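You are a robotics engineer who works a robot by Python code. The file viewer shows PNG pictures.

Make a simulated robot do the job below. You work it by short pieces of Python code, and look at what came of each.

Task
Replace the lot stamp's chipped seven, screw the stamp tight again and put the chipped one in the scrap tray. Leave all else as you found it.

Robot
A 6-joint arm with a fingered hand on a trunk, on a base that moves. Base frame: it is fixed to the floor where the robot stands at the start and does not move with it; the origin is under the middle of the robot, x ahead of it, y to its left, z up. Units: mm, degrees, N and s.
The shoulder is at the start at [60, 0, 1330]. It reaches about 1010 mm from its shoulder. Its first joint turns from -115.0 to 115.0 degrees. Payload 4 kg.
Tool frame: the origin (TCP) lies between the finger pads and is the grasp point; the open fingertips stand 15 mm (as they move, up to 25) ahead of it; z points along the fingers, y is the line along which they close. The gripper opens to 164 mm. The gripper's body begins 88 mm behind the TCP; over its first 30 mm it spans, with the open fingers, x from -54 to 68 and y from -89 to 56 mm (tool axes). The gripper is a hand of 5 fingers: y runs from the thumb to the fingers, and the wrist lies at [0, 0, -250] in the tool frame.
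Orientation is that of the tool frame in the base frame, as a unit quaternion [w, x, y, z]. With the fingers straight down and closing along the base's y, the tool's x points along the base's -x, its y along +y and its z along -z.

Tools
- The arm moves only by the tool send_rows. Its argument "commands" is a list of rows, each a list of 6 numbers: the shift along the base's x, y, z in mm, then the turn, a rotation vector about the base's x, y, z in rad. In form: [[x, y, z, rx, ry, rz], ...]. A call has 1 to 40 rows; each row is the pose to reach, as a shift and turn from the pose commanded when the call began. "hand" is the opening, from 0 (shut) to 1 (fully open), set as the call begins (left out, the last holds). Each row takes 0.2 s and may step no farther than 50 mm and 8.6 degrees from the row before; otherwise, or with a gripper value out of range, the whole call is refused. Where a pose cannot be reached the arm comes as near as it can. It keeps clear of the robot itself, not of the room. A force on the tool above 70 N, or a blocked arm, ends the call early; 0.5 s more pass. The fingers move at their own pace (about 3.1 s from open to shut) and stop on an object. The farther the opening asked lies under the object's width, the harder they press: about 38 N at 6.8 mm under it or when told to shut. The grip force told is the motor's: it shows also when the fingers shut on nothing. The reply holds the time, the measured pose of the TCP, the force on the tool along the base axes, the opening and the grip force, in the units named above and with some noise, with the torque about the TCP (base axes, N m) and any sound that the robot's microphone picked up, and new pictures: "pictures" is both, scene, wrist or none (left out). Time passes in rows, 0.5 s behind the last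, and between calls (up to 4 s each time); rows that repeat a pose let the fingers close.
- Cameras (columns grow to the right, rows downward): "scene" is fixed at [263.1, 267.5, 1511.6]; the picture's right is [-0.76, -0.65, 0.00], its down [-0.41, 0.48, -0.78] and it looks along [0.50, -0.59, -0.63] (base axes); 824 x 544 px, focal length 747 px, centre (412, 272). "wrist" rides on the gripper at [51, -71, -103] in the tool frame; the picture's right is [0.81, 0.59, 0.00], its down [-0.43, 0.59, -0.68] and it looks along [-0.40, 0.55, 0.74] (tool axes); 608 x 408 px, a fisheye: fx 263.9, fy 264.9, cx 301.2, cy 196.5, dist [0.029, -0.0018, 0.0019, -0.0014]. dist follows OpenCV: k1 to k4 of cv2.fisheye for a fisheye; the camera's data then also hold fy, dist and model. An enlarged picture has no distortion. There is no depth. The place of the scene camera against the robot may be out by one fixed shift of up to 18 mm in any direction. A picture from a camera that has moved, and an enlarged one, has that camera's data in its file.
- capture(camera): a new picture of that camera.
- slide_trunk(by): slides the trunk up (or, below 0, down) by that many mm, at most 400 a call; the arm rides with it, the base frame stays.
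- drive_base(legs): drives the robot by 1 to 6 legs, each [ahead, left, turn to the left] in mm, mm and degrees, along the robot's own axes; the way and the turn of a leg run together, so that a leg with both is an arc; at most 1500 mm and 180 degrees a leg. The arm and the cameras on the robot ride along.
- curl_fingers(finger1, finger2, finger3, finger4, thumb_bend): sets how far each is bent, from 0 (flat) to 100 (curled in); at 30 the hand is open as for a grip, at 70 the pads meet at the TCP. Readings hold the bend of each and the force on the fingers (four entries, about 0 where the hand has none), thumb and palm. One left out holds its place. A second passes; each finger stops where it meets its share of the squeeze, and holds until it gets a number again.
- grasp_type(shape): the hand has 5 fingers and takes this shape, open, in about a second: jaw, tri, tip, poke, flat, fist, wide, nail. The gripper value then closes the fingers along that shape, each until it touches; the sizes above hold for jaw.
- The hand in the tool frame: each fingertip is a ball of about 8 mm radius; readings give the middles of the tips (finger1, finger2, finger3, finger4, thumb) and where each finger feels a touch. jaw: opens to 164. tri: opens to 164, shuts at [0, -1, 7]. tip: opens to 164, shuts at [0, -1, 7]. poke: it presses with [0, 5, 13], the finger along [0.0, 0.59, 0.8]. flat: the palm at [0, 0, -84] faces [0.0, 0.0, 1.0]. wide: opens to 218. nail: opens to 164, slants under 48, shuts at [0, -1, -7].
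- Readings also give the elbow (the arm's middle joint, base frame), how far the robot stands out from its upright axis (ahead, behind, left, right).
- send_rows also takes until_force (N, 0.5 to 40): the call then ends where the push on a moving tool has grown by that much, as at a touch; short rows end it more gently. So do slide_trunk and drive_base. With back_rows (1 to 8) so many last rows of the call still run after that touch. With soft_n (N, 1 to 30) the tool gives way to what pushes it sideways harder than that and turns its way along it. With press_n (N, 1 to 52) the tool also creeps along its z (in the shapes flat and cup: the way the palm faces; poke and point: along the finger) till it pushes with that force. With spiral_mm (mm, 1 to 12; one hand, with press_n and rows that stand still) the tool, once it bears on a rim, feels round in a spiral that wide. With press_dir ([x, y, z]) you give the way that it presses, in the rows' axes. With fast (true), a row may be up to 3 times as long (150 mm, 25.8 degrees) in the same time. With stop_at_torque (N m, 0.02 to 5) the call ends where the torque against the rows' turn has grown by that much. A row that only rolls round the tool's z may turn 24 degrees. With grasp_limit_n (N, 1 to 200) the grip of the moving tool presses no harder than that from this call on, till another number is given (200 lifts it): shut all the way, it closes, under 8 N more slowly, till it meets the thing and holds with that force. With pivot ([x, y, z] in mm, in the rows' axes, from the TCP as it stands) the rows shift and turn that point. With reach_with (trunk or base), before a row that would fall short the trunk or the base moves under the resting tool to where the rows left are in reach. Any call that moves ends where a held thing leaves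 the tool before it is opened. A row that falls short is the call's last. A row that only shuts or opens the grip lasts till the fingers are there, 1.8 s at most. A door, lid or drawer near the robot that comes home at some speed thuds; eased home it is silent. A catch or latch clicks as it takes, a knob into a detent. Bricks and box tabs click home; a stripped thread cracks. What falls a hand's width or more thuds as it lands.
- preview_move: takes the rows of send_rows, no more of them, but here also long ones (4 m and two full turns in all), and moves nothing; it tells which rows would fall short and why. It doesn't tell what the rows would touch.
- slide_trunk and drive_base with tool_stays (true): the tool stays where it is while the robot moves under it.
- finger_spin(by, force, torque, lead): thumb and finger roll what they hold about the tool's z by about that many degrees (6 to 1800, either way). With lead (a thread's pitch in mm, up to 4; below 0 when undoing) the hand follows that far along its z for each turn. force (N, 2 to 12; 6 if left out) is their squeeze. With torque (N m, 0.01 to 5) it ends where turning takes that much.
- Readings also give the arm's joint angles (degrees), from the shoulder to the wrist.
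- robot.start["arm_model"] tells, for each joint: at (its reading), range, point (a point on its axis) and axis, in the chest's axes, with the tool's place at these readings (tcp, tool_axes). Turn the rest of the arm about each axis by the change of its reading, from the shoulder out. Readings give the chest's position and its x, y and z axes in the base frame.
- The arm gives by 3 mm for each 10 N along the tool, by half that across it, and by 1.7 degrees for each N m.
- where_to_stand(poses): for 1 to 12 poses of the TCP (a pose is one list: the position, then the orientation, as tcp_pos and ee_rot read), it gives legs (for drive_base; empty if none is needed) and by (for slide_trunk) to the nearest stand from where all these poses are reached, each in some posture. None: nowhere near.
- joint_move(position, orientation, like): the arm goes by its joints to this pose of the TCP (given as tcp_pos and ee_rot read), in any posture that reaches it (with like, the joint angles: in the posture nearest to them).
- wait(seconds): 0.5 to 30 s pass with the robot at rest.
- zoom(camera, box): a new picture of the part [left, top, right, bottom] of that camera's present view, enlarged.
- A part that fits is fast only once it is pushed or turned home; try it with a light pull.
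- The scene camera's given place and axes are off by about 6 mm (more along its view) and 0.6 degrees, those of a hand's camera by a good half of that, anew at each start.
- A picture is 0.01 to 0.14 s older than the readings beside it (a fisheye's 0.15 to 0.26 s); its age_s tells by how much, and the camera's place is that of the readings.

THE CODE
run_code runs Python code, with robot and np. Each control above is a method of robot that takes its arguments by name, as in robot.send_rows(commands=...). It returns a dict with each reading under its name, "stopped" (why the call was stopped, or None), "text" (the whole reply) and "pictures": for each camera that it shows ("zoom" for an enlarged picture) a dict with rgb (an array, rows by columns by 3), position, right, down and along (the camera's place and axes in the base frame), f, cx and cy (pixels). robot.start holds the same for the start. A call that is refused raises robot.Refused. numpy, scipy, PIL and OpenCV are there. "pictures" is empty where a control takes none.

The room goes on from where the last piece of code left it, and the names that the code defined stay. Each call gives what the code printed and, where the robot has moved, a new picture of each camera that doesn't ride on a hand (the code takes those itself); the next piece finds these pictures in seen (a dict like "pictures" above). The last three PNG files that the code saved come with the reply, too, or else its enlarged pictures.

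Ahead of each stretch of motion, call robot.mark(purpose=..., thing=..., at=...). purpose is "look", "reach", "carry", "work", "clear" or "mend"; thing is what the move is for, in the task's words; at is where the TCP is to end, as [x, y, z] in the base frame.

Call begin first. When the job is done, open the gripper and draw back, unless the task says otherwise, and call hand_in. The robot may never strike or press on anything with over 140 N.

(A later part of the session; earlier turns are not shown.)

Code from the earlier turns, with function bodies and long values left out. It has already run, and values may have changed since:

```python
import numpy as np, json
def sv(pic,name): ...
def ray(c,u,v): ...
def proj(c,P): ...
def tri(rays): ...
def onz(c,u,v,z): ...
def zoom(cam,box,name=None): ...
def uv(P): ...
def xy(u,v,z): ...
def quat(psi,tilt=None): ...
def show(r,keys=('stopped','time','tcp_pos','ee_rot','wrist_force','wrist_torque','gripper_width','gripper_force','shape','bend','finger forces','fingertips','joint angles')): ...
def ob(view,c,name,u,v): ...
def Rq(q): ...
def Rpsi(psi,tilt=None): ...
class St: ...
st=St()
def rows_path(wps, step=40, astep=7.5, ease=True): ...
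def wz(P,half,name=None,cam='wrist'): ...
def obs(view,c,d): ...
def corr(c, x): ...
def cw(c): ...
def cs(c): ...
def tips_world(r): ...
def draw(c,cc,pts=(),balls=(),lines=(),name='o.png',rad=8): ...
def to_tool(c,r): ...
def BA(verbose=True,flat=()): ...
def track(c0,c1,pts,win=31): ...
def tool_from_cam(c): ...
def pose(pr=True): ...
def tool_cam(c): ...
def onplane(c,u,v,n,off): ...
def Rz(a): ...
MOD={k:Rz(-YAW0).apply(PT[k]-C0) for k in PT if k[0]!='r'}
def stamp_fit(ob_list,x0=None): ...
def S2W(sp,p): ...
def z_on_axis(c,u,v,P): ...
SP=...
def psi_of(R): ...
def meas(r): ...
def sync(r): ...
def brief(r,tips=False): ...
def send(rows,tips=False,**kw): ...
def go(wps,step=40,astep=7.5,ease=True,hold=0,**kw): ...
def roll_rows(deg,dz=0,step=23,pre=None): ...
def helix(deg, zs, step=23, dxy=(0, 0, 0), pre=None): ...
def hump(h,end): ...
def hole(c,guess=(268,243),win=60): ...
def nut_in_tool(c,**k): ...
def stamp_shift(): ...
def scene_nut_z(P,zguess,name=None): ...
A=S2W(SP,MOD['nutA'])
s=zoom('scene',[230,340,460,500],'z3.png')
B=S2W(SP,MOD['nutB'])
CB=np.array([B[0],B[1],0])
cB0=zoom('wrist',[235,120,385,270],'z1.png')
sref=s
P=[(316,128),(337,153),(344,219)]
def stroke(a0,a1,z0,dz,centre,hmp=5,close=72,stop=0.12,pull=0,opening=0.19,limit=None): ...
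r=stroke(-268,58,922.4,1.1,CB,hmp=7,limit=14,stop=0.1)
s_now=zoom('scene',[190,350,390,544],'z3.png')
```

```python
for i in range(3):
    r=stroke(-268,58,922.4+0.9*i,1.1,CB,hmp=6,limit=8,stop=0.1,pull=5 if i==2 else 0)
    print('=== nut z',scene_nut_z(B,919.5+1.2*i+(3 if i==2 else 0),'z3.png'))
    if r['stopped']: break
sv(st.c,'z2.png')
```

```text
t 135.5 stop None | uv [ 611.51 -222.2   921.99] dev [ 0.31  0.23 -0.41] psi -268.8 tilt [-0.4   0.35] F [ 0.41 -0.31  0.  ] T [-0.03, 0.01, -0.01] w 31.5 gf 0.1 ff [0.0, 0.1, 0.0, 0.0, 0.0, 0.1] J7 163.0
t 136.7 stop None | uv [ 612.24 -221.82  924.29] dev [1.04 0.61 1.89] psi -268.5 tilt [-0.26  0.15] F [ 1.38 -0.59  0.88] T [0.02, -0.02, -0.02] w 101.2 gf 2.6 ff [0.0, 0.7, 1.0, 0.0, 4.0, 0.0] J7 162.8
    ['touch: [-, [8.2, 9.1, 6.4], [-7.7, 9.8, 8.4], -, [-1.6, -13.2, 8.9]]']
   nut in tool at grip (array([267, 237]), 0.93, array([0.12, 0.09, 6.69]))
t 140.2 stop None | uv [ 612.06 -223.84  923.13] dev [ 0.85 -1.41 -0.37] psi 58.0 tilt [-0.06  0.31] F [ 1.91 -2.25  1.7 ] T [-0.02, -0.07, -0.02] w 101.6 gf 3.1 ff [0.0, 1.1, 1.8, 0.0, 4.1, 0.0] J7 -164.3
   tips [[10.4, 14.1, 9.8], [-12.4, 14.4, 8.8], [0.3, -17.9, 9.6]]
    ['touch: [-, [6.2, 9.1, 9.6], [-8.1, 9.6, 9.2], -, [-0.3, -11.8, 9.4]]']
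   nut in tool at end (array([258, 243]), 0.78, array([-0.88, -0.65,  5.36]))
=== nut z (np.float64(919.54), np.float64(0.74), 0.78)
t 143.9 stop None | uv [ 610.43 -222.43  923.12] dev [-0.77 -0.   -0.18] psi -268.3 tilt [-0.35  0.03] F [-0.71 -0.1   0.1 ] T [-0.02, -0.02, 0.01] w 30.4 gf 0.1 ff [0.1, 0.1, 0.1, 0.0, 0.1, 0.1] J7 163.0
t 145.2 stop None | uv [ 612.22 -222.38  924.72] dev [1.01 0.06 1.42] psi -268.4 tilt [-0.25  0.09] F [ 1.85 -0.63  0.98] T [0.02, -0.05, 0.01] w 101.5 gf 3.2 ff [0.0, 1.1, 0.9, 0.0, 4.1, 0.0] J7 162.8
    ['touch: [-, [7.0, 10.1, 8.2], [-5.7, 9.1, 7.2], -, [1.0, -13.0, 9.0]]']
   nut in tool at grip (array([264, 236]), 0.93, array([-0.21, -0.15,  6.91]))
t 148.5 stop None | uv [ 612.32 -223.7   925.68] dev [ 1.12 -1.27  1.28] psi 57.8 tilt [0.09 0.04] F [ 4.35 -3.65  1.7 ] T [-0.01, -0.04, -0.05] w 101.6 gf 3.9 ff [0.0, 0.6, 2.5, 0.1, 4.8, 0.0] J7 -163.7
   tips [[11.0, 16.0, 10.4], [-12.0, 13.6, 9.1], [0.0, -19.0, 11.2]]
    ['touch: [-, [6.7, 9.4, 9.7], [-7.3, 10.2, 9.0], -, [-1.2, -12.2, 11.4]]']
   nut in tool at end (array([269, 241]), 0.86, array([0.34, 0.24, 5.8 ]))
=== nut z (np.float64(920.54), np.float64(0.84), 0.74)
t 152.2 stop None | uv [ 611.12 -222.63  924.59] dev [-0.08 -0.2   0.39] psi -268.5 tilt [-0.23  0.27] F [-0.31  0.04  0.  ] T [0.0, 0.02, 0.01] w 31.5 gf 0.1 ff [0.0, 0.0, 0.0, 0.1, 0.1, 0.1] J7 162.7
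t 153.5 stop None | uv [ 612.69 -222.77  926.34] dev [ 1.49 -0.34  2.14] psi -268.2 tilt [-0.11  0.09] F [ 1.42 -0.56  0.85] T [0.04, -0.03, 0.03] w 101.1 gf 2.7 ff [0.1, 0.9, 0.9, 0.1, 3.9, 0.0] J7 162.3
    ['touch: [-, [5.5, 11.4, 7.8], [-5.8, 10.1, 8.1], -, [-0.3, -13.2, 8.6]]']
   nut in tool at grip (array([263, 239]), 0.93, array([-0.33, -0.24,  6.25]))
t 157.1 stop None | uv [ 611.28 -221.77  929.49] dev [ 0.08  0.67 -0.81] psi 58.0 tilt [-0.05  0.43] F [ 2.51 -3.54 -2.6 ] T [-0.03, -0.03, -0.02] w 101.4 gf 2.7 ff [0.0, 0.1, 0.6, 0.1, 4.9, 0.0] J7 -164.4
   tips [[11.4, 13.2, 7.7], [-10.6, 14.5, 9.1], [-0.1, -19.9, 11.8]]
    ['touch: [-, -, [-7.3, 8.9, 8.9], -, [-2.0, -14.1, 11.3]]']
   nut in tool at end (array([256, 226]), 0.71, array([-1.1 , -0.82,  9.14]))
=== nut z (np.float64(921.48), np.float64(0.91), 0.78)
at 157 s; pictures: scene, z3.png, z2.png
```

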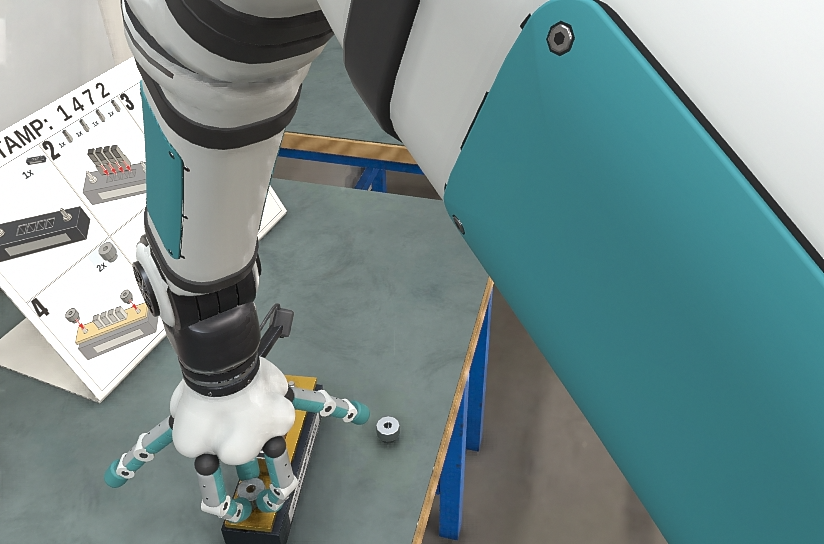

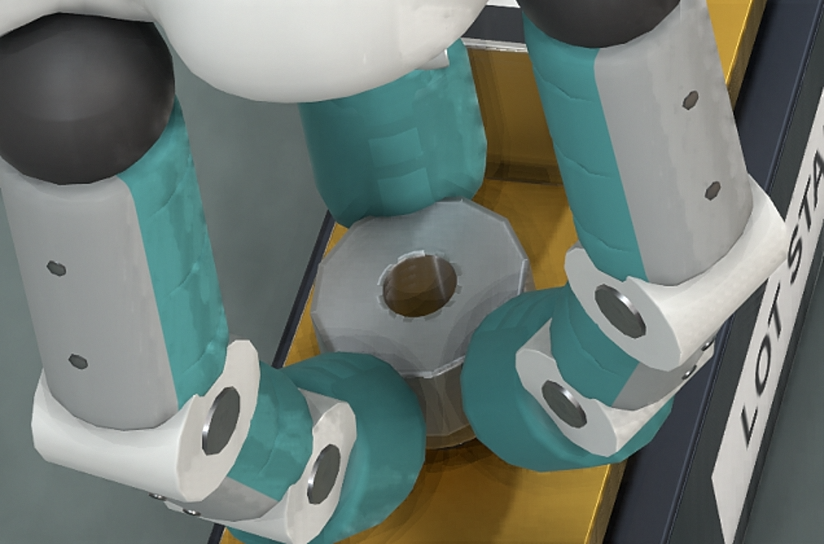

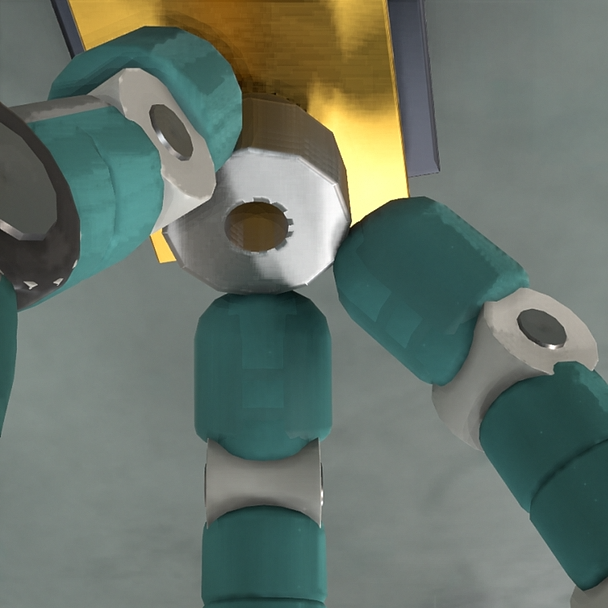

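```python
r=stroke(-268,58,923.2,1.1,CB+xy(-0.5,0.3,0),hmp=3,limit=10,stop=0.1,pull=5)
print('=== nut z',scene_nut_z(B,924,'z3.png'))
sv(st.c,'z2.png')
```

```text
t 160.8 stop None | uv [ 611.89 -222.11  923.66] dev [1.19 0.02 0.46] psi -268.5 tilt [-0.34  0.34] F [ 0.35  0.27 -1.  ] T [-0.03, 0.0, 0.0] w 30.7 gf 0.1 ff [0.0, 0.0, 0.0, 0.0, 0.1, 0.0] J7 162.6
t 162.0 stop None | uv [ 611.71 -222.11  923.95] dev [1.   0.03 0.75] psi -268.1 tilt [-0.25  0.23] F [ 1.48 -0.5   0.77] T [-0.01, -0.06, -0.02] w 101.1 gf 3.8 ff [0.1, 1.5, 1.5, 0.0, 4.8, 0.1] J7 162.3
    ['touch: [-, [6.6, 10.3, 8.2], [-6.2, 8.4, 7.7], -, [-0.4, -12.8, 8.9]]']
   nut in tool at grip (array([263, 247]), 0.92, array([-0.33, -0.24,  4.5 ]))
t 165.6 stop None | uv [ 610.32 -222.36  929.06] dev [-0.39 -0.23 -0.24] psi 57.7 tilt [-0.11  0.09] F [ 2.53 -1.88 -1.2 ] T [-0.03, -0.06, 0.04] w 101.3 gf 3.3 ff [0.1, 1.2, 1.6, 0.0, 4.7, 0.0] J7 -163.4
   tips [[12.0, 15.3, 8.7], [-11.8, 13.9, 8.7], [-0.2, -17.6, 8.8]]
    ['touch: [-, [6.8, 9.7, 8.5], [-7.7, 10.5, 9.0], -, [-0.2, -13.1, 10.6]]']
   nut in tool at end (array([268, 242]), 0.76, array([0.23, 0.16, 5.58]))
=== nut z (np.float64(922.42), np.float64(0.75), 0.74)
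at 166 s; pictures: scene, z3.png, z2.png
```

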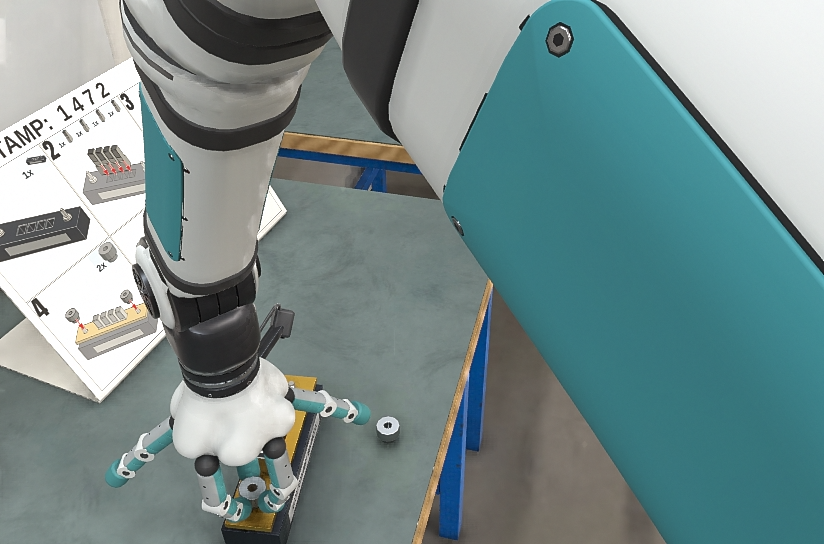

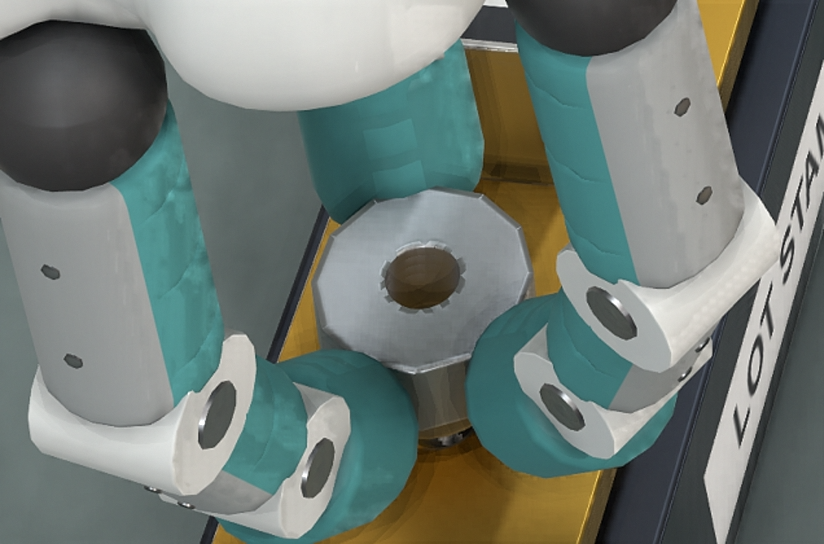

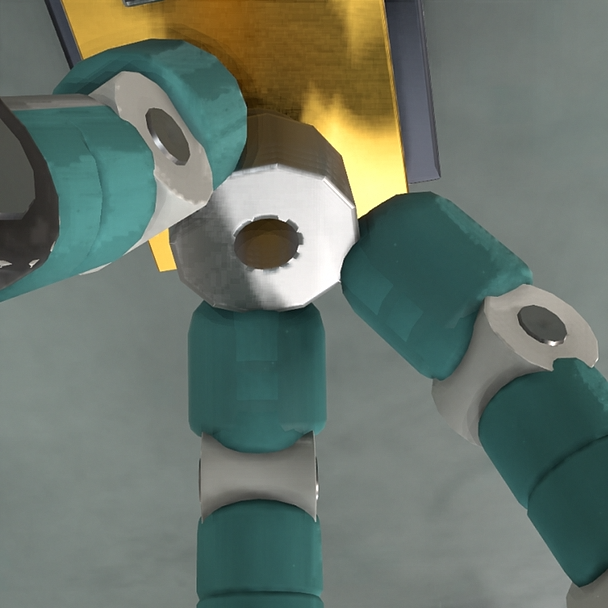

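```python
r=send([[0,0,2,0,0,0],[0,0,5,0,0,0],[0,0,5,0,0,0]],until_force=5,tips=True)
print(scene_nut_z(B,926,'z3.png')); st.c=zoom('wrist',[235,120,385,270],'z2.png'); print(nut_in_tool(st.c))
```

```text
t 166.5 stop None | uv [ 610.62 -220.75  933.03] dev [-0.09  1.38 -1.27] psi 57.5 tilt [-0.2   0.13] F [-0.28  0.58 -0.3 ] T [0.01, 0.0, 0.02] w 101.3 gf 4.1 ff [0.0, 1.9, 2.2, 0.1, 3.3, 0.0] J7 -163.2
   tips [[12.0, 15.3, 8.7], [-11.6, 14.8, 9.0], [-0.2, -17.6, 8.8]]
    ['touch: [-, [8.8, 10.8, 7.8], [-6.0, 9.5, 9.6], -, [0.4, -11.8, 10.5]]']
(np.float64(923.72), np.float64(0.85), 0.72)
(array([275, 244]), 0.78, array([1.01, 0.71, 5.11]))
at 167 s; pictures: scene, z3.png, z2.png
```

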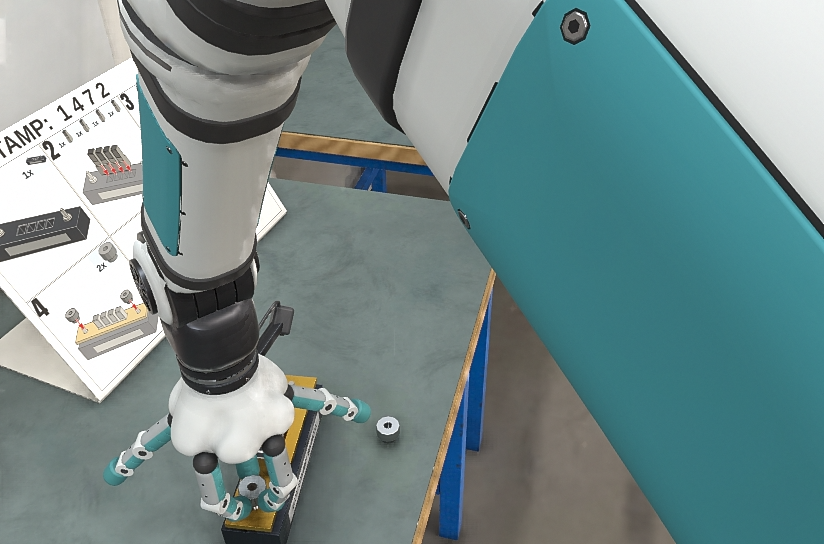

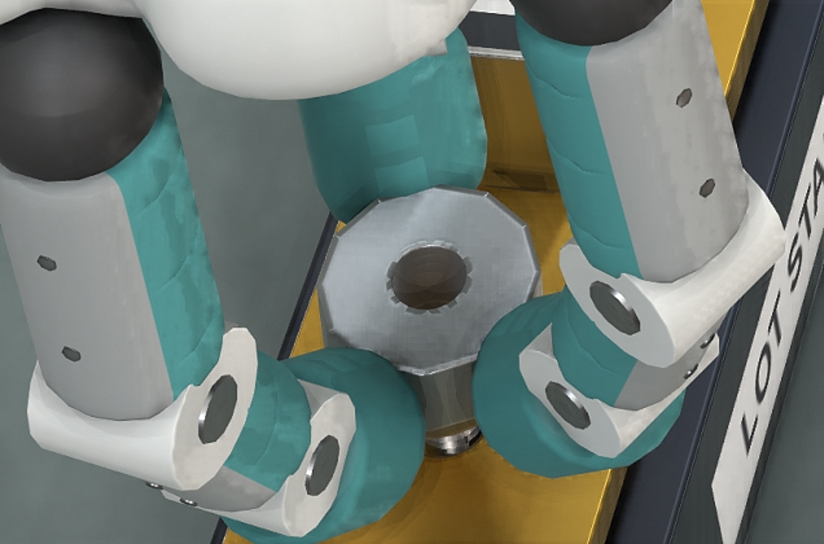

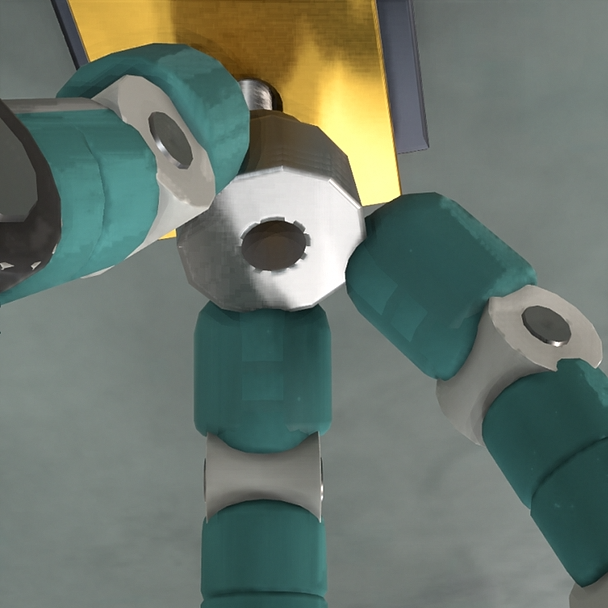

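```python
print('stud A top',z_on_axis(cs(sref),229,146,A),'hole',z_on_axis(cs(sref),234,175,A))
PB=xy(520,-240,0)
robot.mark(purpose='carry',thing='left nut, to the bench',at=[float(a) for a in PB+[0,0,877]])
p=st.p.copy()
rows,_,_=rows_path([(p+[0,0,14],Rpsi(50)),(xy(585,-228,955),Rpsi(8)),(xy(528,-238,940),Rpsi(-42)),(PB+[0,0,905],Rpsi(-62)),(PB+[0,0,884],Rpsi(-64.3))],step=20,astep=8)
print(len(rows),np.round(rows[0],2))
r=send(rows,tips=True); st.psi=-64.3
r=send([[0,0,-z,0,0,0] for z in (3,5,6.5,8,9,10,11,12)],until_force=1.5,tips=True)
st.c=zoom('wrist',[235,120,385,270],'z2.png'); print(nut_in_tool(st.c))
s=zoom('scene',[190,350,460,544],'z3.png')
```

```text
stud A top (np.float64(909.7016995765952), np.float64(0.2664534110955517)) hole (np.float64(896.0869809875915), np.float64(0.3590423578684974))
18 [ 0.    0.    7.93 -0.   -0.   -0.08]
t 170.5 stop None | uv [ 518.67 -238.63  883.63] dev [-1.33  1.37 -0.37] psi -64.6 tilt [ 0.24 -0.01] F [-0.09  0.04 -0.7 ] T [0.03, 0.04, 0.02] w 101.3 gf 3.5 ff [0.1, 1.9, 2.3, 0.0, 3.3, 0.0] J7 -50.0
   tips [[12.0, 15.3, 8.7], [-11.6, 14.8, 9.0], [-0.2, -17.6, 8.8]]
    ['touch: [-, [7.7, 10.8, 7.7], [-6.0, 9.3, 8.7], -, [0.8, -11.6, 10.7]]']
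t 172.1 stop stopped in row 6: the force on the tool changed by as much as was asked; the commanded pose now lies on the row's line, as far along as the tool got | uv [ 519.23 -240.41  875.53] dev [0. 0. 0.] psi -64.5 tilt [0.27 0.02] F [-0.05  0.58  0.8 ] T [0.01, -0.04, -0.01] w 101.2 gf 3.7 ff [0.0, 2.0, 2.4, 0.0, 3.3, 0.1] J7 -50.1
   tips [[12.0, 15.3, 8.7], [-11.6, 14.8, 9.0], [-0.2, -17.6, 8.8]]
    ['touch: [-, [7.9, 11.7, 8.2], [-7.1, 9.9, 9.6], -, [-0.1, -11.9, 8.6]]', "stopped in row 6: the force on the tool changed by as much as was asked; the commanded pose now lies on the row's line, as far along as the tool got"]
(array([272, 246]), 0.93, array([0.67, 0.47, 4.7 ]))
at 172 s; pictures: scene, z2.png, z3.png
```

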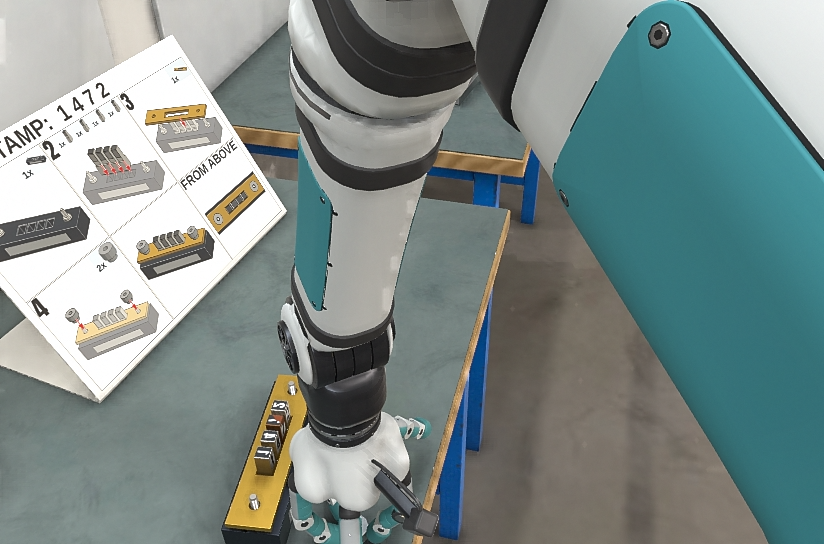

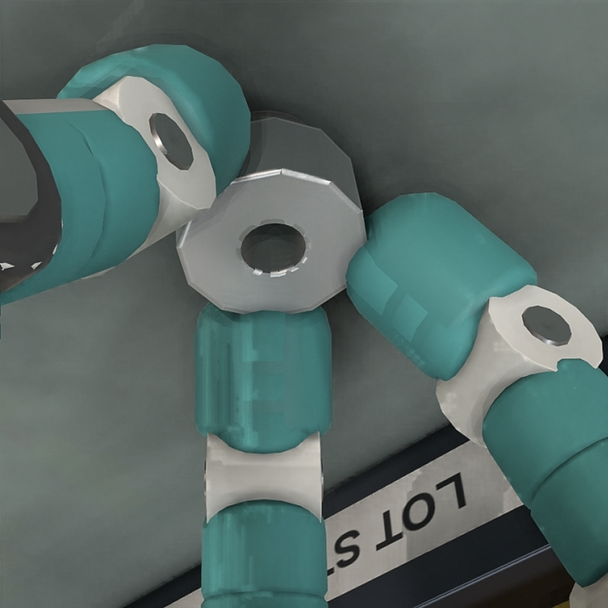

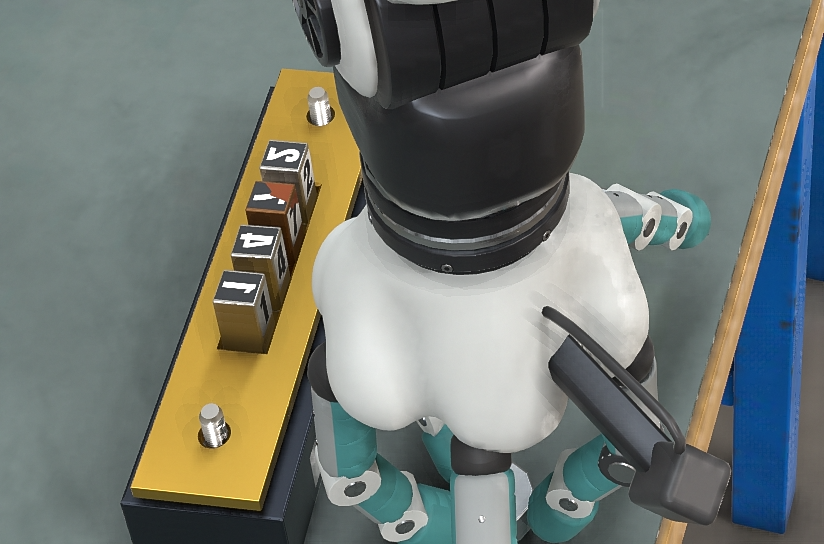

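```python
robot.mark(purpose='clear',thing='left nut',at=[float(a) for a in st.p+[0,0,30]])
pB_park=st.p.copy()
r=send([[0]*6,[0,0,10,0,0,0],[0,0,32,0,0,0]],hand=0.2,grasp_limit_n=24)
CS=np.array([SP[0],SP[1],0]); PS=SP[2]-90; print(PS)
robot.mark(purpose='reach',thing='clamp plate of the stamp',at=[float(a) for a in CS+[0,0,900.5]])
r=go([(xy(530,-245,938),Rpsi(-63)),(xy(575,-272,955),Rpsi(-59)),(CS+xy(-4,2,948),Rpsi(PS)),(CS+[0,0,925],Rpsi(PS)),(CS+[0,0,901],Rpsi(PS))],step=24,hold=1,hand=0.4,tips=True); st.psi=PS
c=zoom('wrist',[150,20,480,300]); T=st.mp+st.mR.apply(np.array(r['fingertips']))
def box_lines(sp,a,b,z,c=(0,0)): return [S2W(sp,[c[0]+sa*a,c[1]+sb*b,z]) for sa,sb in ((1,1),(1,-1),(-1,-1),(-1,1),(1,1))]
def stamp_lines(sp): return [box_lines(sp,21.65,94.7,897.13),box_lines(sp,28.3,94.5,885.66)]+[box_lines(sp,7.35,6.65,921.22,(0,b)) for b in (30.1,10.03,-10.03,-30.1)]
draw(c,cw(c),balls=T,lines=stamp_lines(SP)[2:],pts=[S2W(SP,MOD[k]) for k in MOD if k[:2] in('pt','bt')],name='z1.png')
s=zoom('scene',[190,350,460,544],'z3.png')
```

```text
t 174.3 stop None | uv [ 517.81 -239.04  908.9 ] dev [-1.43  1.37  1.37] psi -64.4 tilt [0.22 0.  ] F [-0.05  0.13  0.  ] T [0.01, -0.02, 0.03] w 31.4 gf 0.0 ff [0.1, 0.1, 0.0, 0.1, 0.0, 0.0] J7 -50.0
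-56.69426272609759
t 176.6 stop None | uv [ 621.84 -292.64  901.85] dev [1.1  1.15 0.85] psi -56.6 tilt [0.06 0.11] F [-0.    0.22 -0.5 ] T [0.02, -0.02, 0.01] w 63.6 gf 0.1 ff [0.1, 0.1, 0.0, 0.1, 0.1, 0.1] J7 -53.5
   tips [[24.2, 32.7, 7.3], [-24.1, 33.8, 6.8], [0.4, -40.9, 6.3]]
at 177 s; pictures: scene, z1.png, z3.png
```

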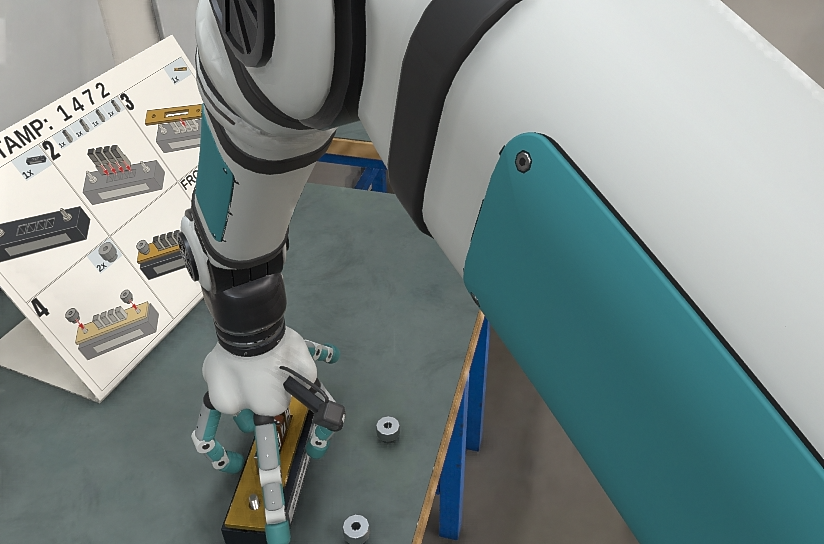

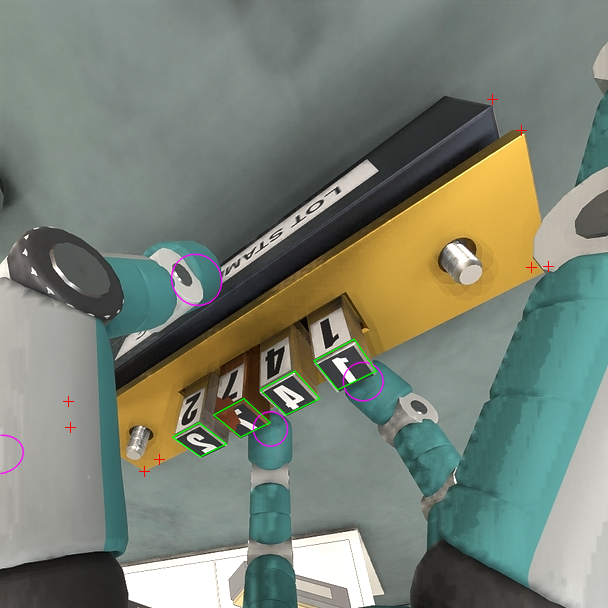

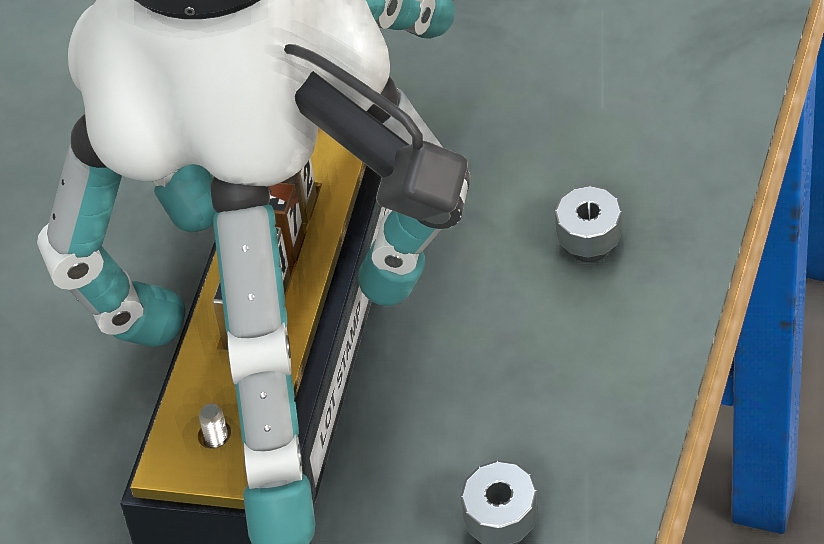

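```python
r=send([list(xy(-0.8,-0.8,-2))+[0,0,0]],hand=0.355,tips=True)
r=robot.curl_fingers(finger2=61,finger3=61,thumb_bend=64); brief(r,True); print(r['bend'])
c=zoom('wrist',[150,20,480,300],'z1.png'); cP0=c
s=zoom('scene',[190,350,390,544],'z3.png')
```

```text
t 177.2 stop None | uv [ 620.65 -293.53  899.05] dev [0.72 1.06 0.05] psi -56.7 tilt [-0.03  0.08] F [ 0.67 -0.21 -0.2 ] T [0.01, -0.01, 0.02] w 58.4 gf 0.0 ff [0.1, 0.3, 0.1, 0.0, 0.1, 0.0] J7 -53.6
   tips [[21.1, 29.5, 6.1], [-21.1, 28.9, 5.1], [0.2, -34.5, 4.6]]
    ['touch: [-, [21.1, 21.9, 6.0], -, -, -]']
t 178.5 stop None | uv [ 618.4  -293.97  902.59] dev [-1.53  0.62  3.59] psi -56.7 tilt [0.36 0.02] F [-1.26 -0.27  4.47] T [0.06, -0.17, 0.0] w 99.7 gf 21.3 ff [0.1, 9.6, 12.8, 0.0, 19.6, 0.0] J7 -53.9
   tips [[18.8, 31.6, 10.2], [-19.2, 30.2, 10.5], [-0.3, -24.0, 8.6]]
    ['touch: [-, [20.4, 25.5, 11.5], [-20.0, 25.6, 12.7], -, [0.0, -19.0, 8.7]]']
[0.0, 55.0, 56.0, 0.0, 64.0]
at 178 s; pictures: scene, z1.png, z3.png
```

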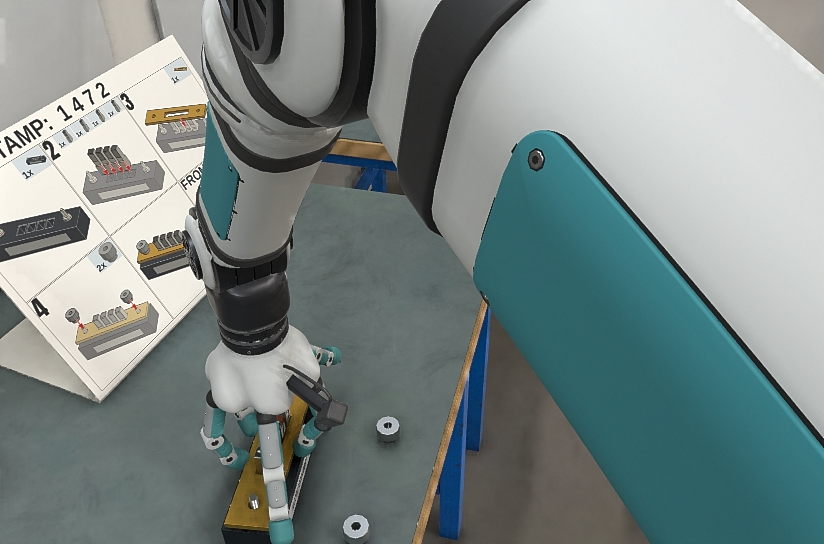

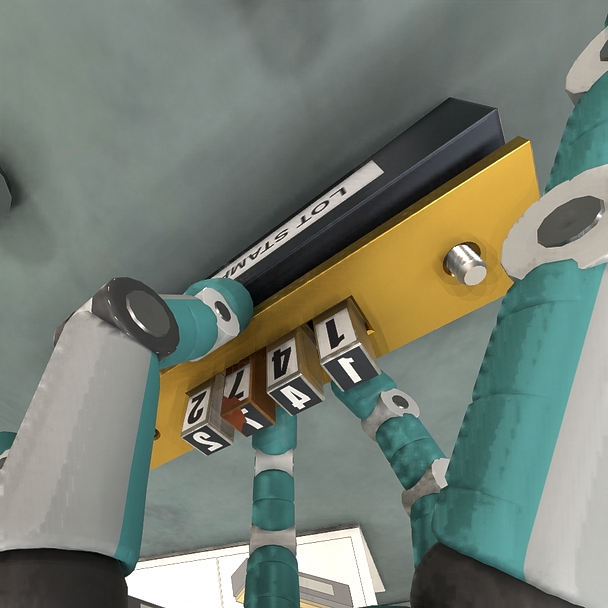

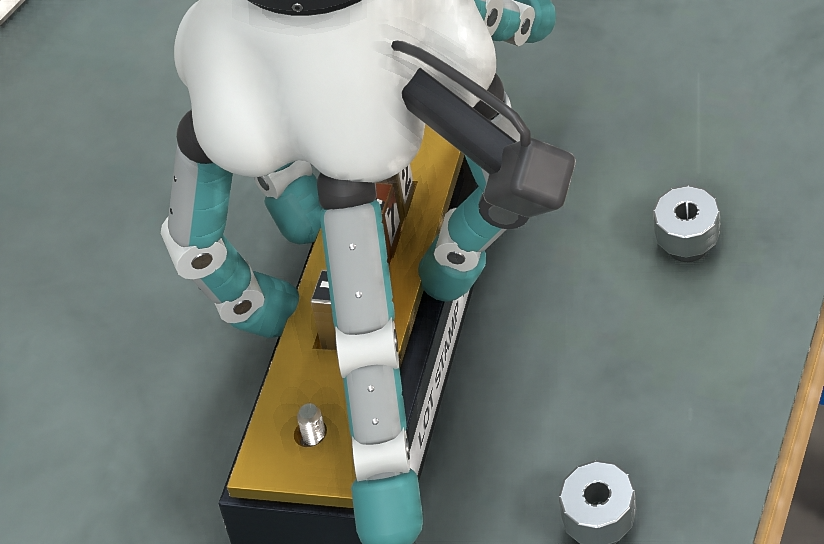

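```python
robot.mark(purpose='carry',thing='clamp plate, onto the parked nuts',at=[float(a) for a in xy(517,-303,884)])
yt=st.R.apply([0,1,0])
r=send([list(-yt*a+[0,0,z])+[0,0,0] for a,z in ((1,2),(2,5),(2.2,8),(2.2,11))],until_force=14,tips=True)
c=zoom('wrist',[150,20,480,300],'z1.png'); cP1=c
s=zoom('scene',[190,350,390,544],'z3.png')
```

```text
t 179.7 stop None | uv [ 617.72 -293.88  909.48] dev [-0.03  1.   -0.52] psi -56.7 tilt [0.05 0.05] F [-1.33 -0.91 -4.  ] T [0.0, 0.02, 0.04] w 99.4 gf 14.8 ff [0.0, 6.8, 7.4, 0.0, 14.8, 0.1] J7 -53.7
   tips [[20.1, 31.3, 11.0], [-18.3, 30.7, 11.2], [-0.2, -22.6, 6.6]]
    ['touch: [-, [19.3, 26.8, 10.2], [-18.5, 26.2, 10.4], -, [0.3, -18.7, 7.1]]']
at 180 s; pictures: scene, z1.png, z3.png
```

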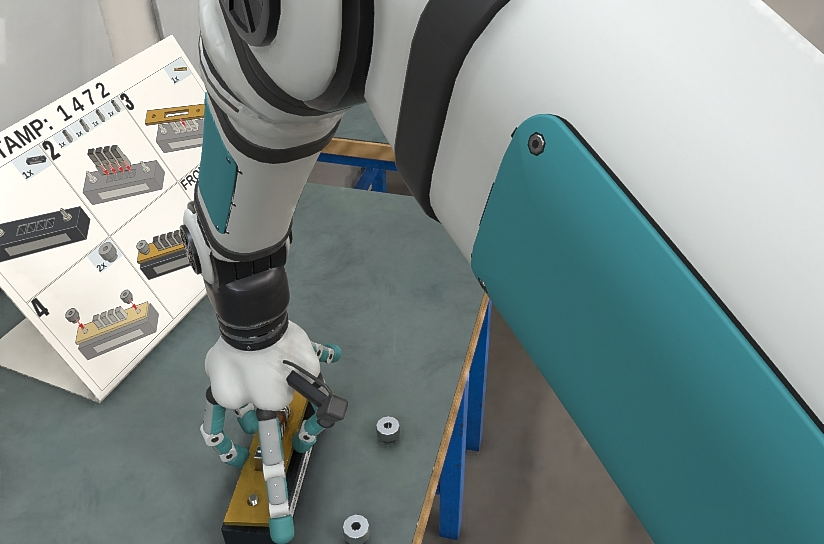

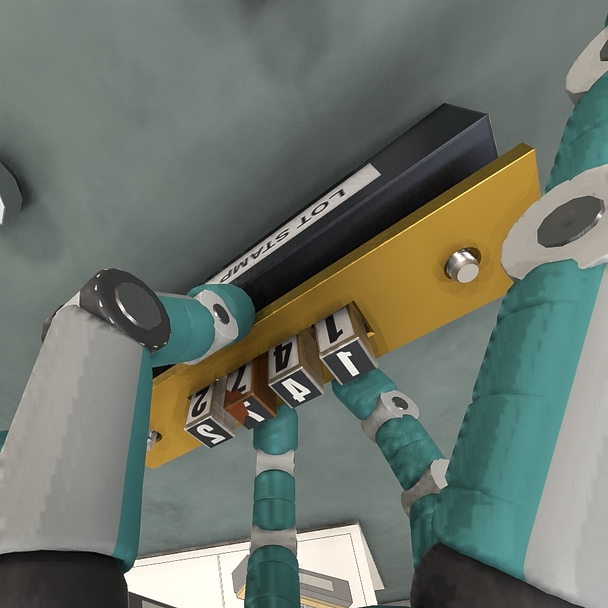

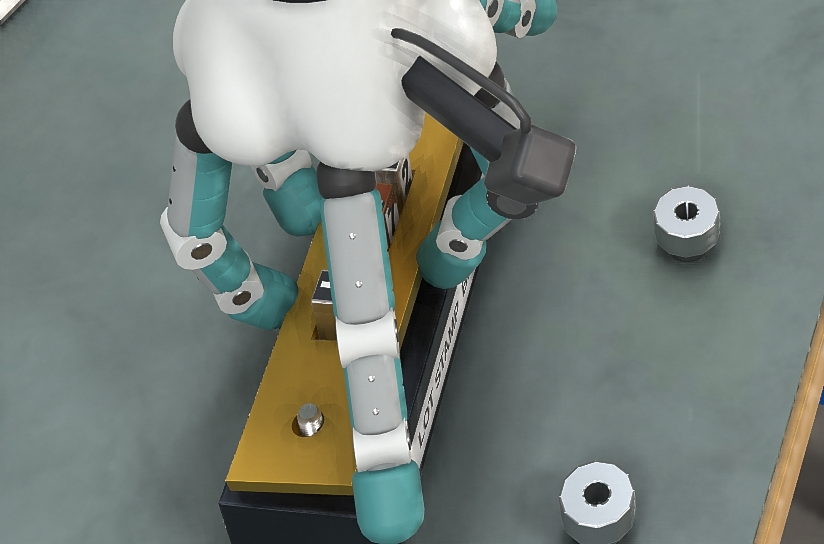

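```python
r=send([list(-yt*a+[0,0,z])+[0,0,0] for a,z in ((0.6,4),(0.8,9),(0.8,14),(0.8,19),(0.8,24),(0.8,29),(0.8,34))],until_force=8,tips=True)
c=zoom('wrist',[150,20,480,300],'z1.png'); cP2=c
s=zoom('scene',[190,350,390,544],'z3.png')
print(uv(onz(cs(s),686,211,872.1)),uv(onz(cs(s),597,493,872.1)))
```

```text
t 181.6 stop None | uv [ 617.59 -294.34  945.26] dev [0.63 0.65 1.26] psi -56.7 tilt [0.1  0.05] F [-1.12  0.21 -3.6 ] T [0.01, 0.0, 0.01] w 99.4 gf 14.5 ff [0.0, 7.1, 7.7, 0.0, 14.4, 0.1] J7 -53.9
   tips [[20.1, 31.3, 11.0], [-19.1, 32.1, 10.8], [-0.2, -22.6, 6.6]]
    ['touch: [-, [19.1, 26.1, 9.9], [-18.7, 26.1, 10.2], -, [-0.2, -18.3, 7.3]]']
[ 522.27 -364.1   872.1 ] [ 518.29 -239.03  872.1 ]
at 182 s; pictures: scene, z1.png, z3.png
```

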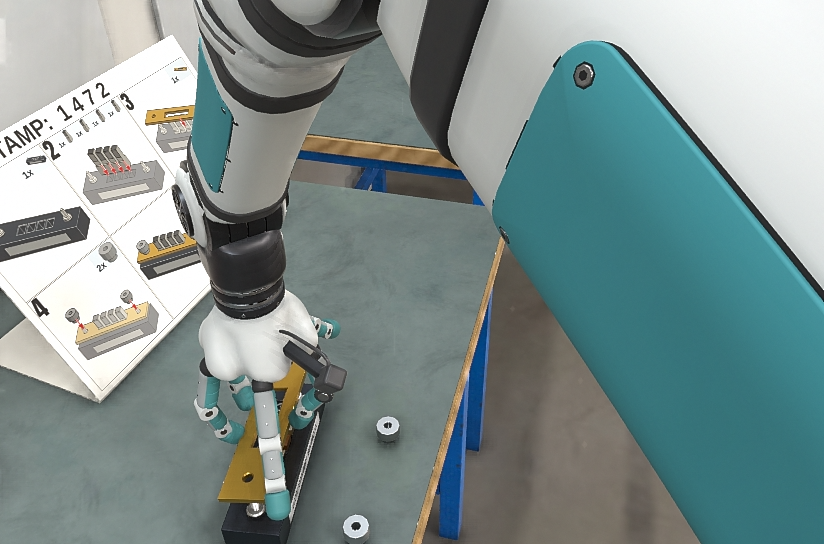

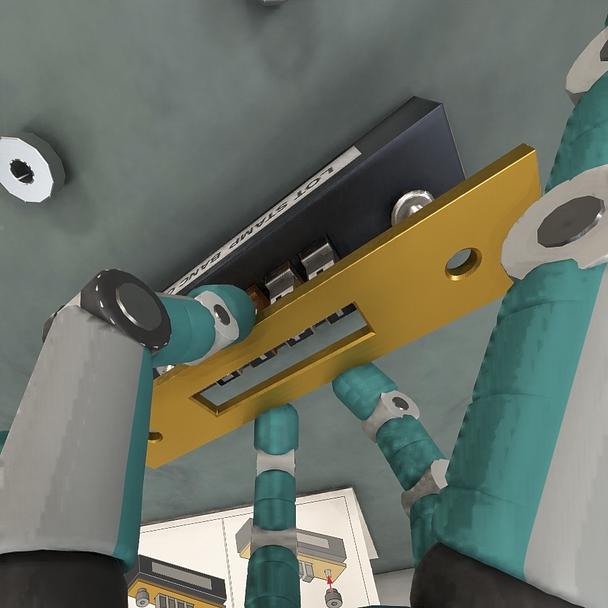

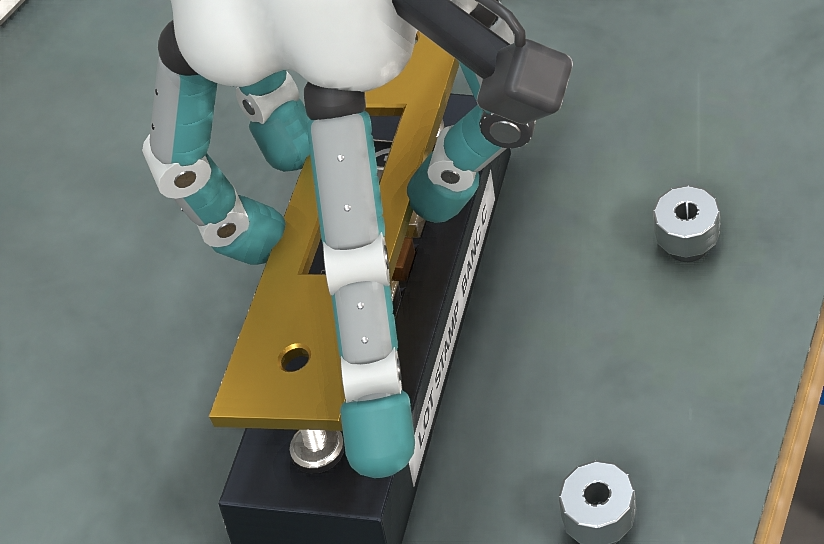

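```python
PPk=xy(516.3,-301.7,0); Rk=Rpsi(-62.5)
r=go([(xy(600,-295,950),Rpsi(-57.5)),(xy(545,-300,948),Rpsi(-61)),(xy(521,-301.5,928),Rk),(PPk+[0,0,892],Rk)],step=18,tips=True)
r=send([[0,0,-z,0,0,0] for z in (3,5,6.5,8,9,10,11,12,13)],until_force=4,tips=True)
c=zoom('wrist',[150,20,480,300],'z1.png')
s=zoom('scene',[250,350,460,544],'z3.png')
```

```text
t 183.7 stop None | uv [ 515.47 -301.4   893.01] dev [-0.83  0.3   1.01] psi -62.6 tilt [0.07 0.1 ] F [-0.3  -0.63 -3.6 ] T [0.02, 0.02, 0.0] w 99.4 gf 14.5 ff [0.1, 7.0, 7.7, 0.1, 14.4, 0.0] J7 -56.0
   tips [[20.1, 31.3, 11.0], [-19.1, 32.1, 10.8], [-0.2, -22.6, 6.6]]
    ['touch: [-, [18.9, 25.7, 9.7], [-18.7, 25.9, 10.1], -, [0.0, -18.1, 7.7]]']
t 185.9 stop stopped in row 9: the force on the tool changed by as much as was asked; the commanded pose now lies on the row's line, as far along as the tool got | uv [ 517.56 -301.12  883.5 ] dev [0. 0. 0.] psi -62.6 tilt [0.16 0.07] F [ 0.29  1.53 -1.  ] T [0.04, -0.04, -0.02] w 99.4 gf 14.7 ff [0.0, 6.9, 7.9, 0.1, 14.7, 0.0] J7 -56.1
   tips [[20.1, 31.3, 11.0], [-18.3, 33.0, 10.2], [0.1, -22.3, 5.6]]
    ['touch: [-, [18.8, 26.7, 10.3], [-17.8, 26.9, 9.3], -, [0.3, -16.7, 6.6]]', "stopped in row 9: the force on the tool changed by as much as was asked; the commanded pose now lies on the row's line, as far along as the tool got"]
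at 186 s; pictures: scene, z1.png, z3.png
```

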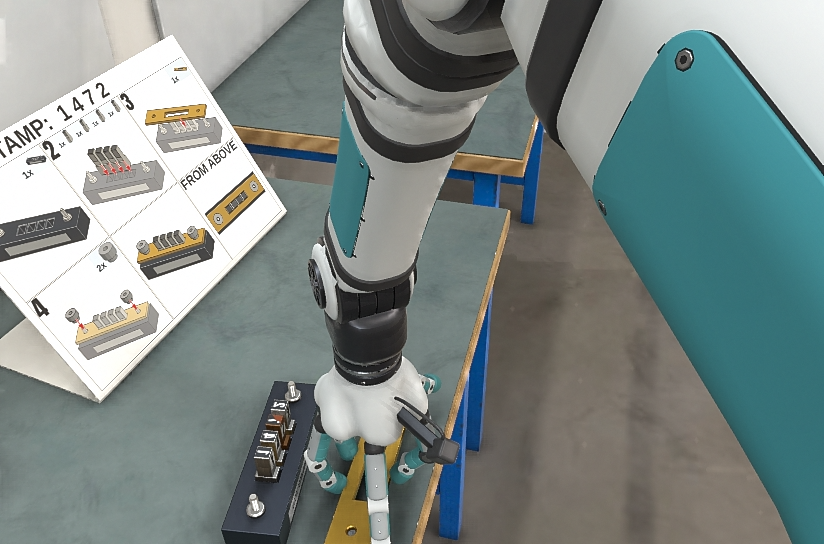

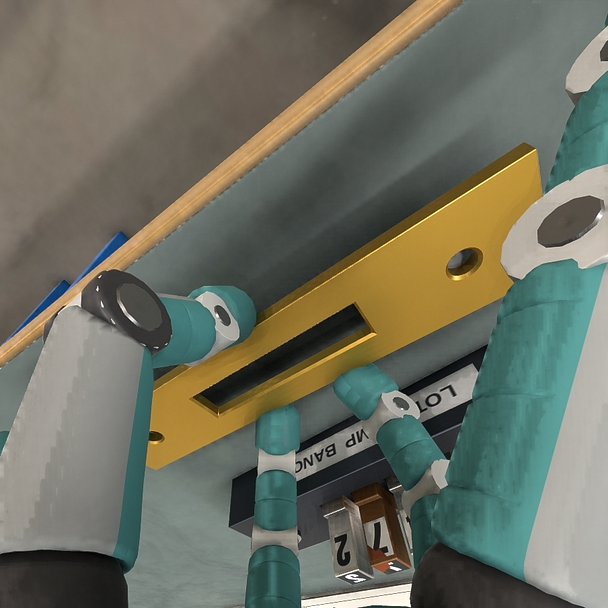

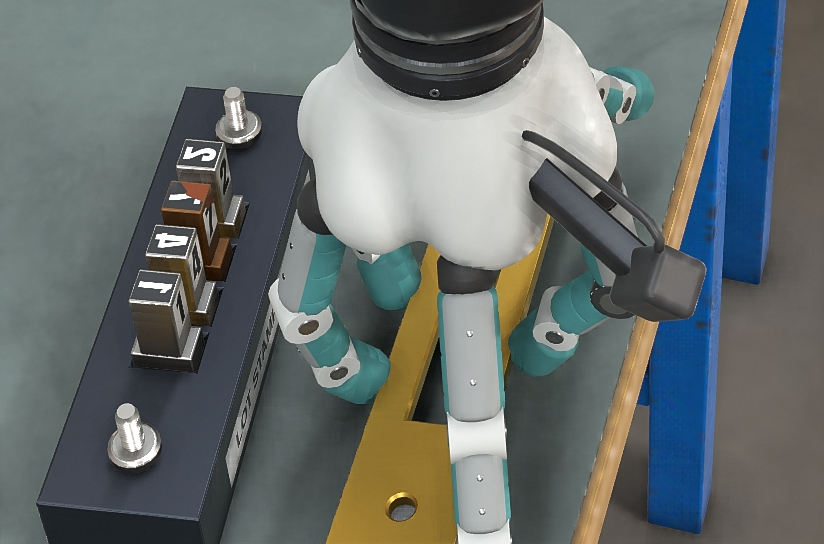

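```python
robot.mark(purpose='clear',thing='clamp plate',at=[float(a) for a in st.p+[0,0,35]])
pP_park=st.p.copy(); RP_park=st.R
r=send([[0]*6,[0,0,10,0,0,0],[0,0,32,0,0,0]],hand=0.42,grasp_limit_n=12)
T7=S2W(SP,MOD['t7']); RS=Rpsi(PS); ys=RS.apply([0,1,0]); xs=RS.apply([1,0,0])
G7=np.array([T7[0],T7[1],0])+5*ys
robot.mark(purpose='reach',thing='chipped seven',at=[float(a) for a in G7+[0,0,920]])
r=go([(xy(530,-302,943),Rpsi(-61)),(xy(590,-303,956),Rpsi(-58)),(G7+[0,0,946],RS)],step=24,hold=1,hand=0.17,tips=True); st.psi=PS
c=zoom('wrist',[200,80,420,300]); cT0=c
draw(c,cw(c),lines=stamp_lines(SP)[1:],name='z1.png')
s=zoom('scene',[190,350,460,544],'z3.png')
Wt=robot.capture(camera='wrist')['pictures']['wrist']; sv(Wt,'w.png')
```

```text
t 188.2 stop None | uv [ 516.7  -299.62  915.1 ] dev [-0.86  1.5  -0.4 ] psi -62.6 tilt [0.09 0.02] F [-0.1   0.49  0.8 ] T [0.01, 0.04, 0.01] w 68.7 gf 0.0 ff [0.1, 0.0, 0.1, 0.0, 0.1, 0.1] J7 -55.8
t 190.2 stop None | uv [ 625.2  -302.12  946.11] dev [-1.82  0.96  0.11] psi -56.9 tilt [-0.33 -0.17] F [ 0.13  0.05 -0.3 ] T [-0.01, 0.01, -0.01] w 28.3 gf 0.1 ff [0.0, 0.1, 0.0, 0.1, 0.1, 0.0] J7 -52.9
   tips [[12.2, 16.9, 6.1], [-11.6, 15.2, 5.6], [0.2, -20.3, 5.5]]
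at 190 s; pictures: scene, z1.png, z3.png, w.png
```

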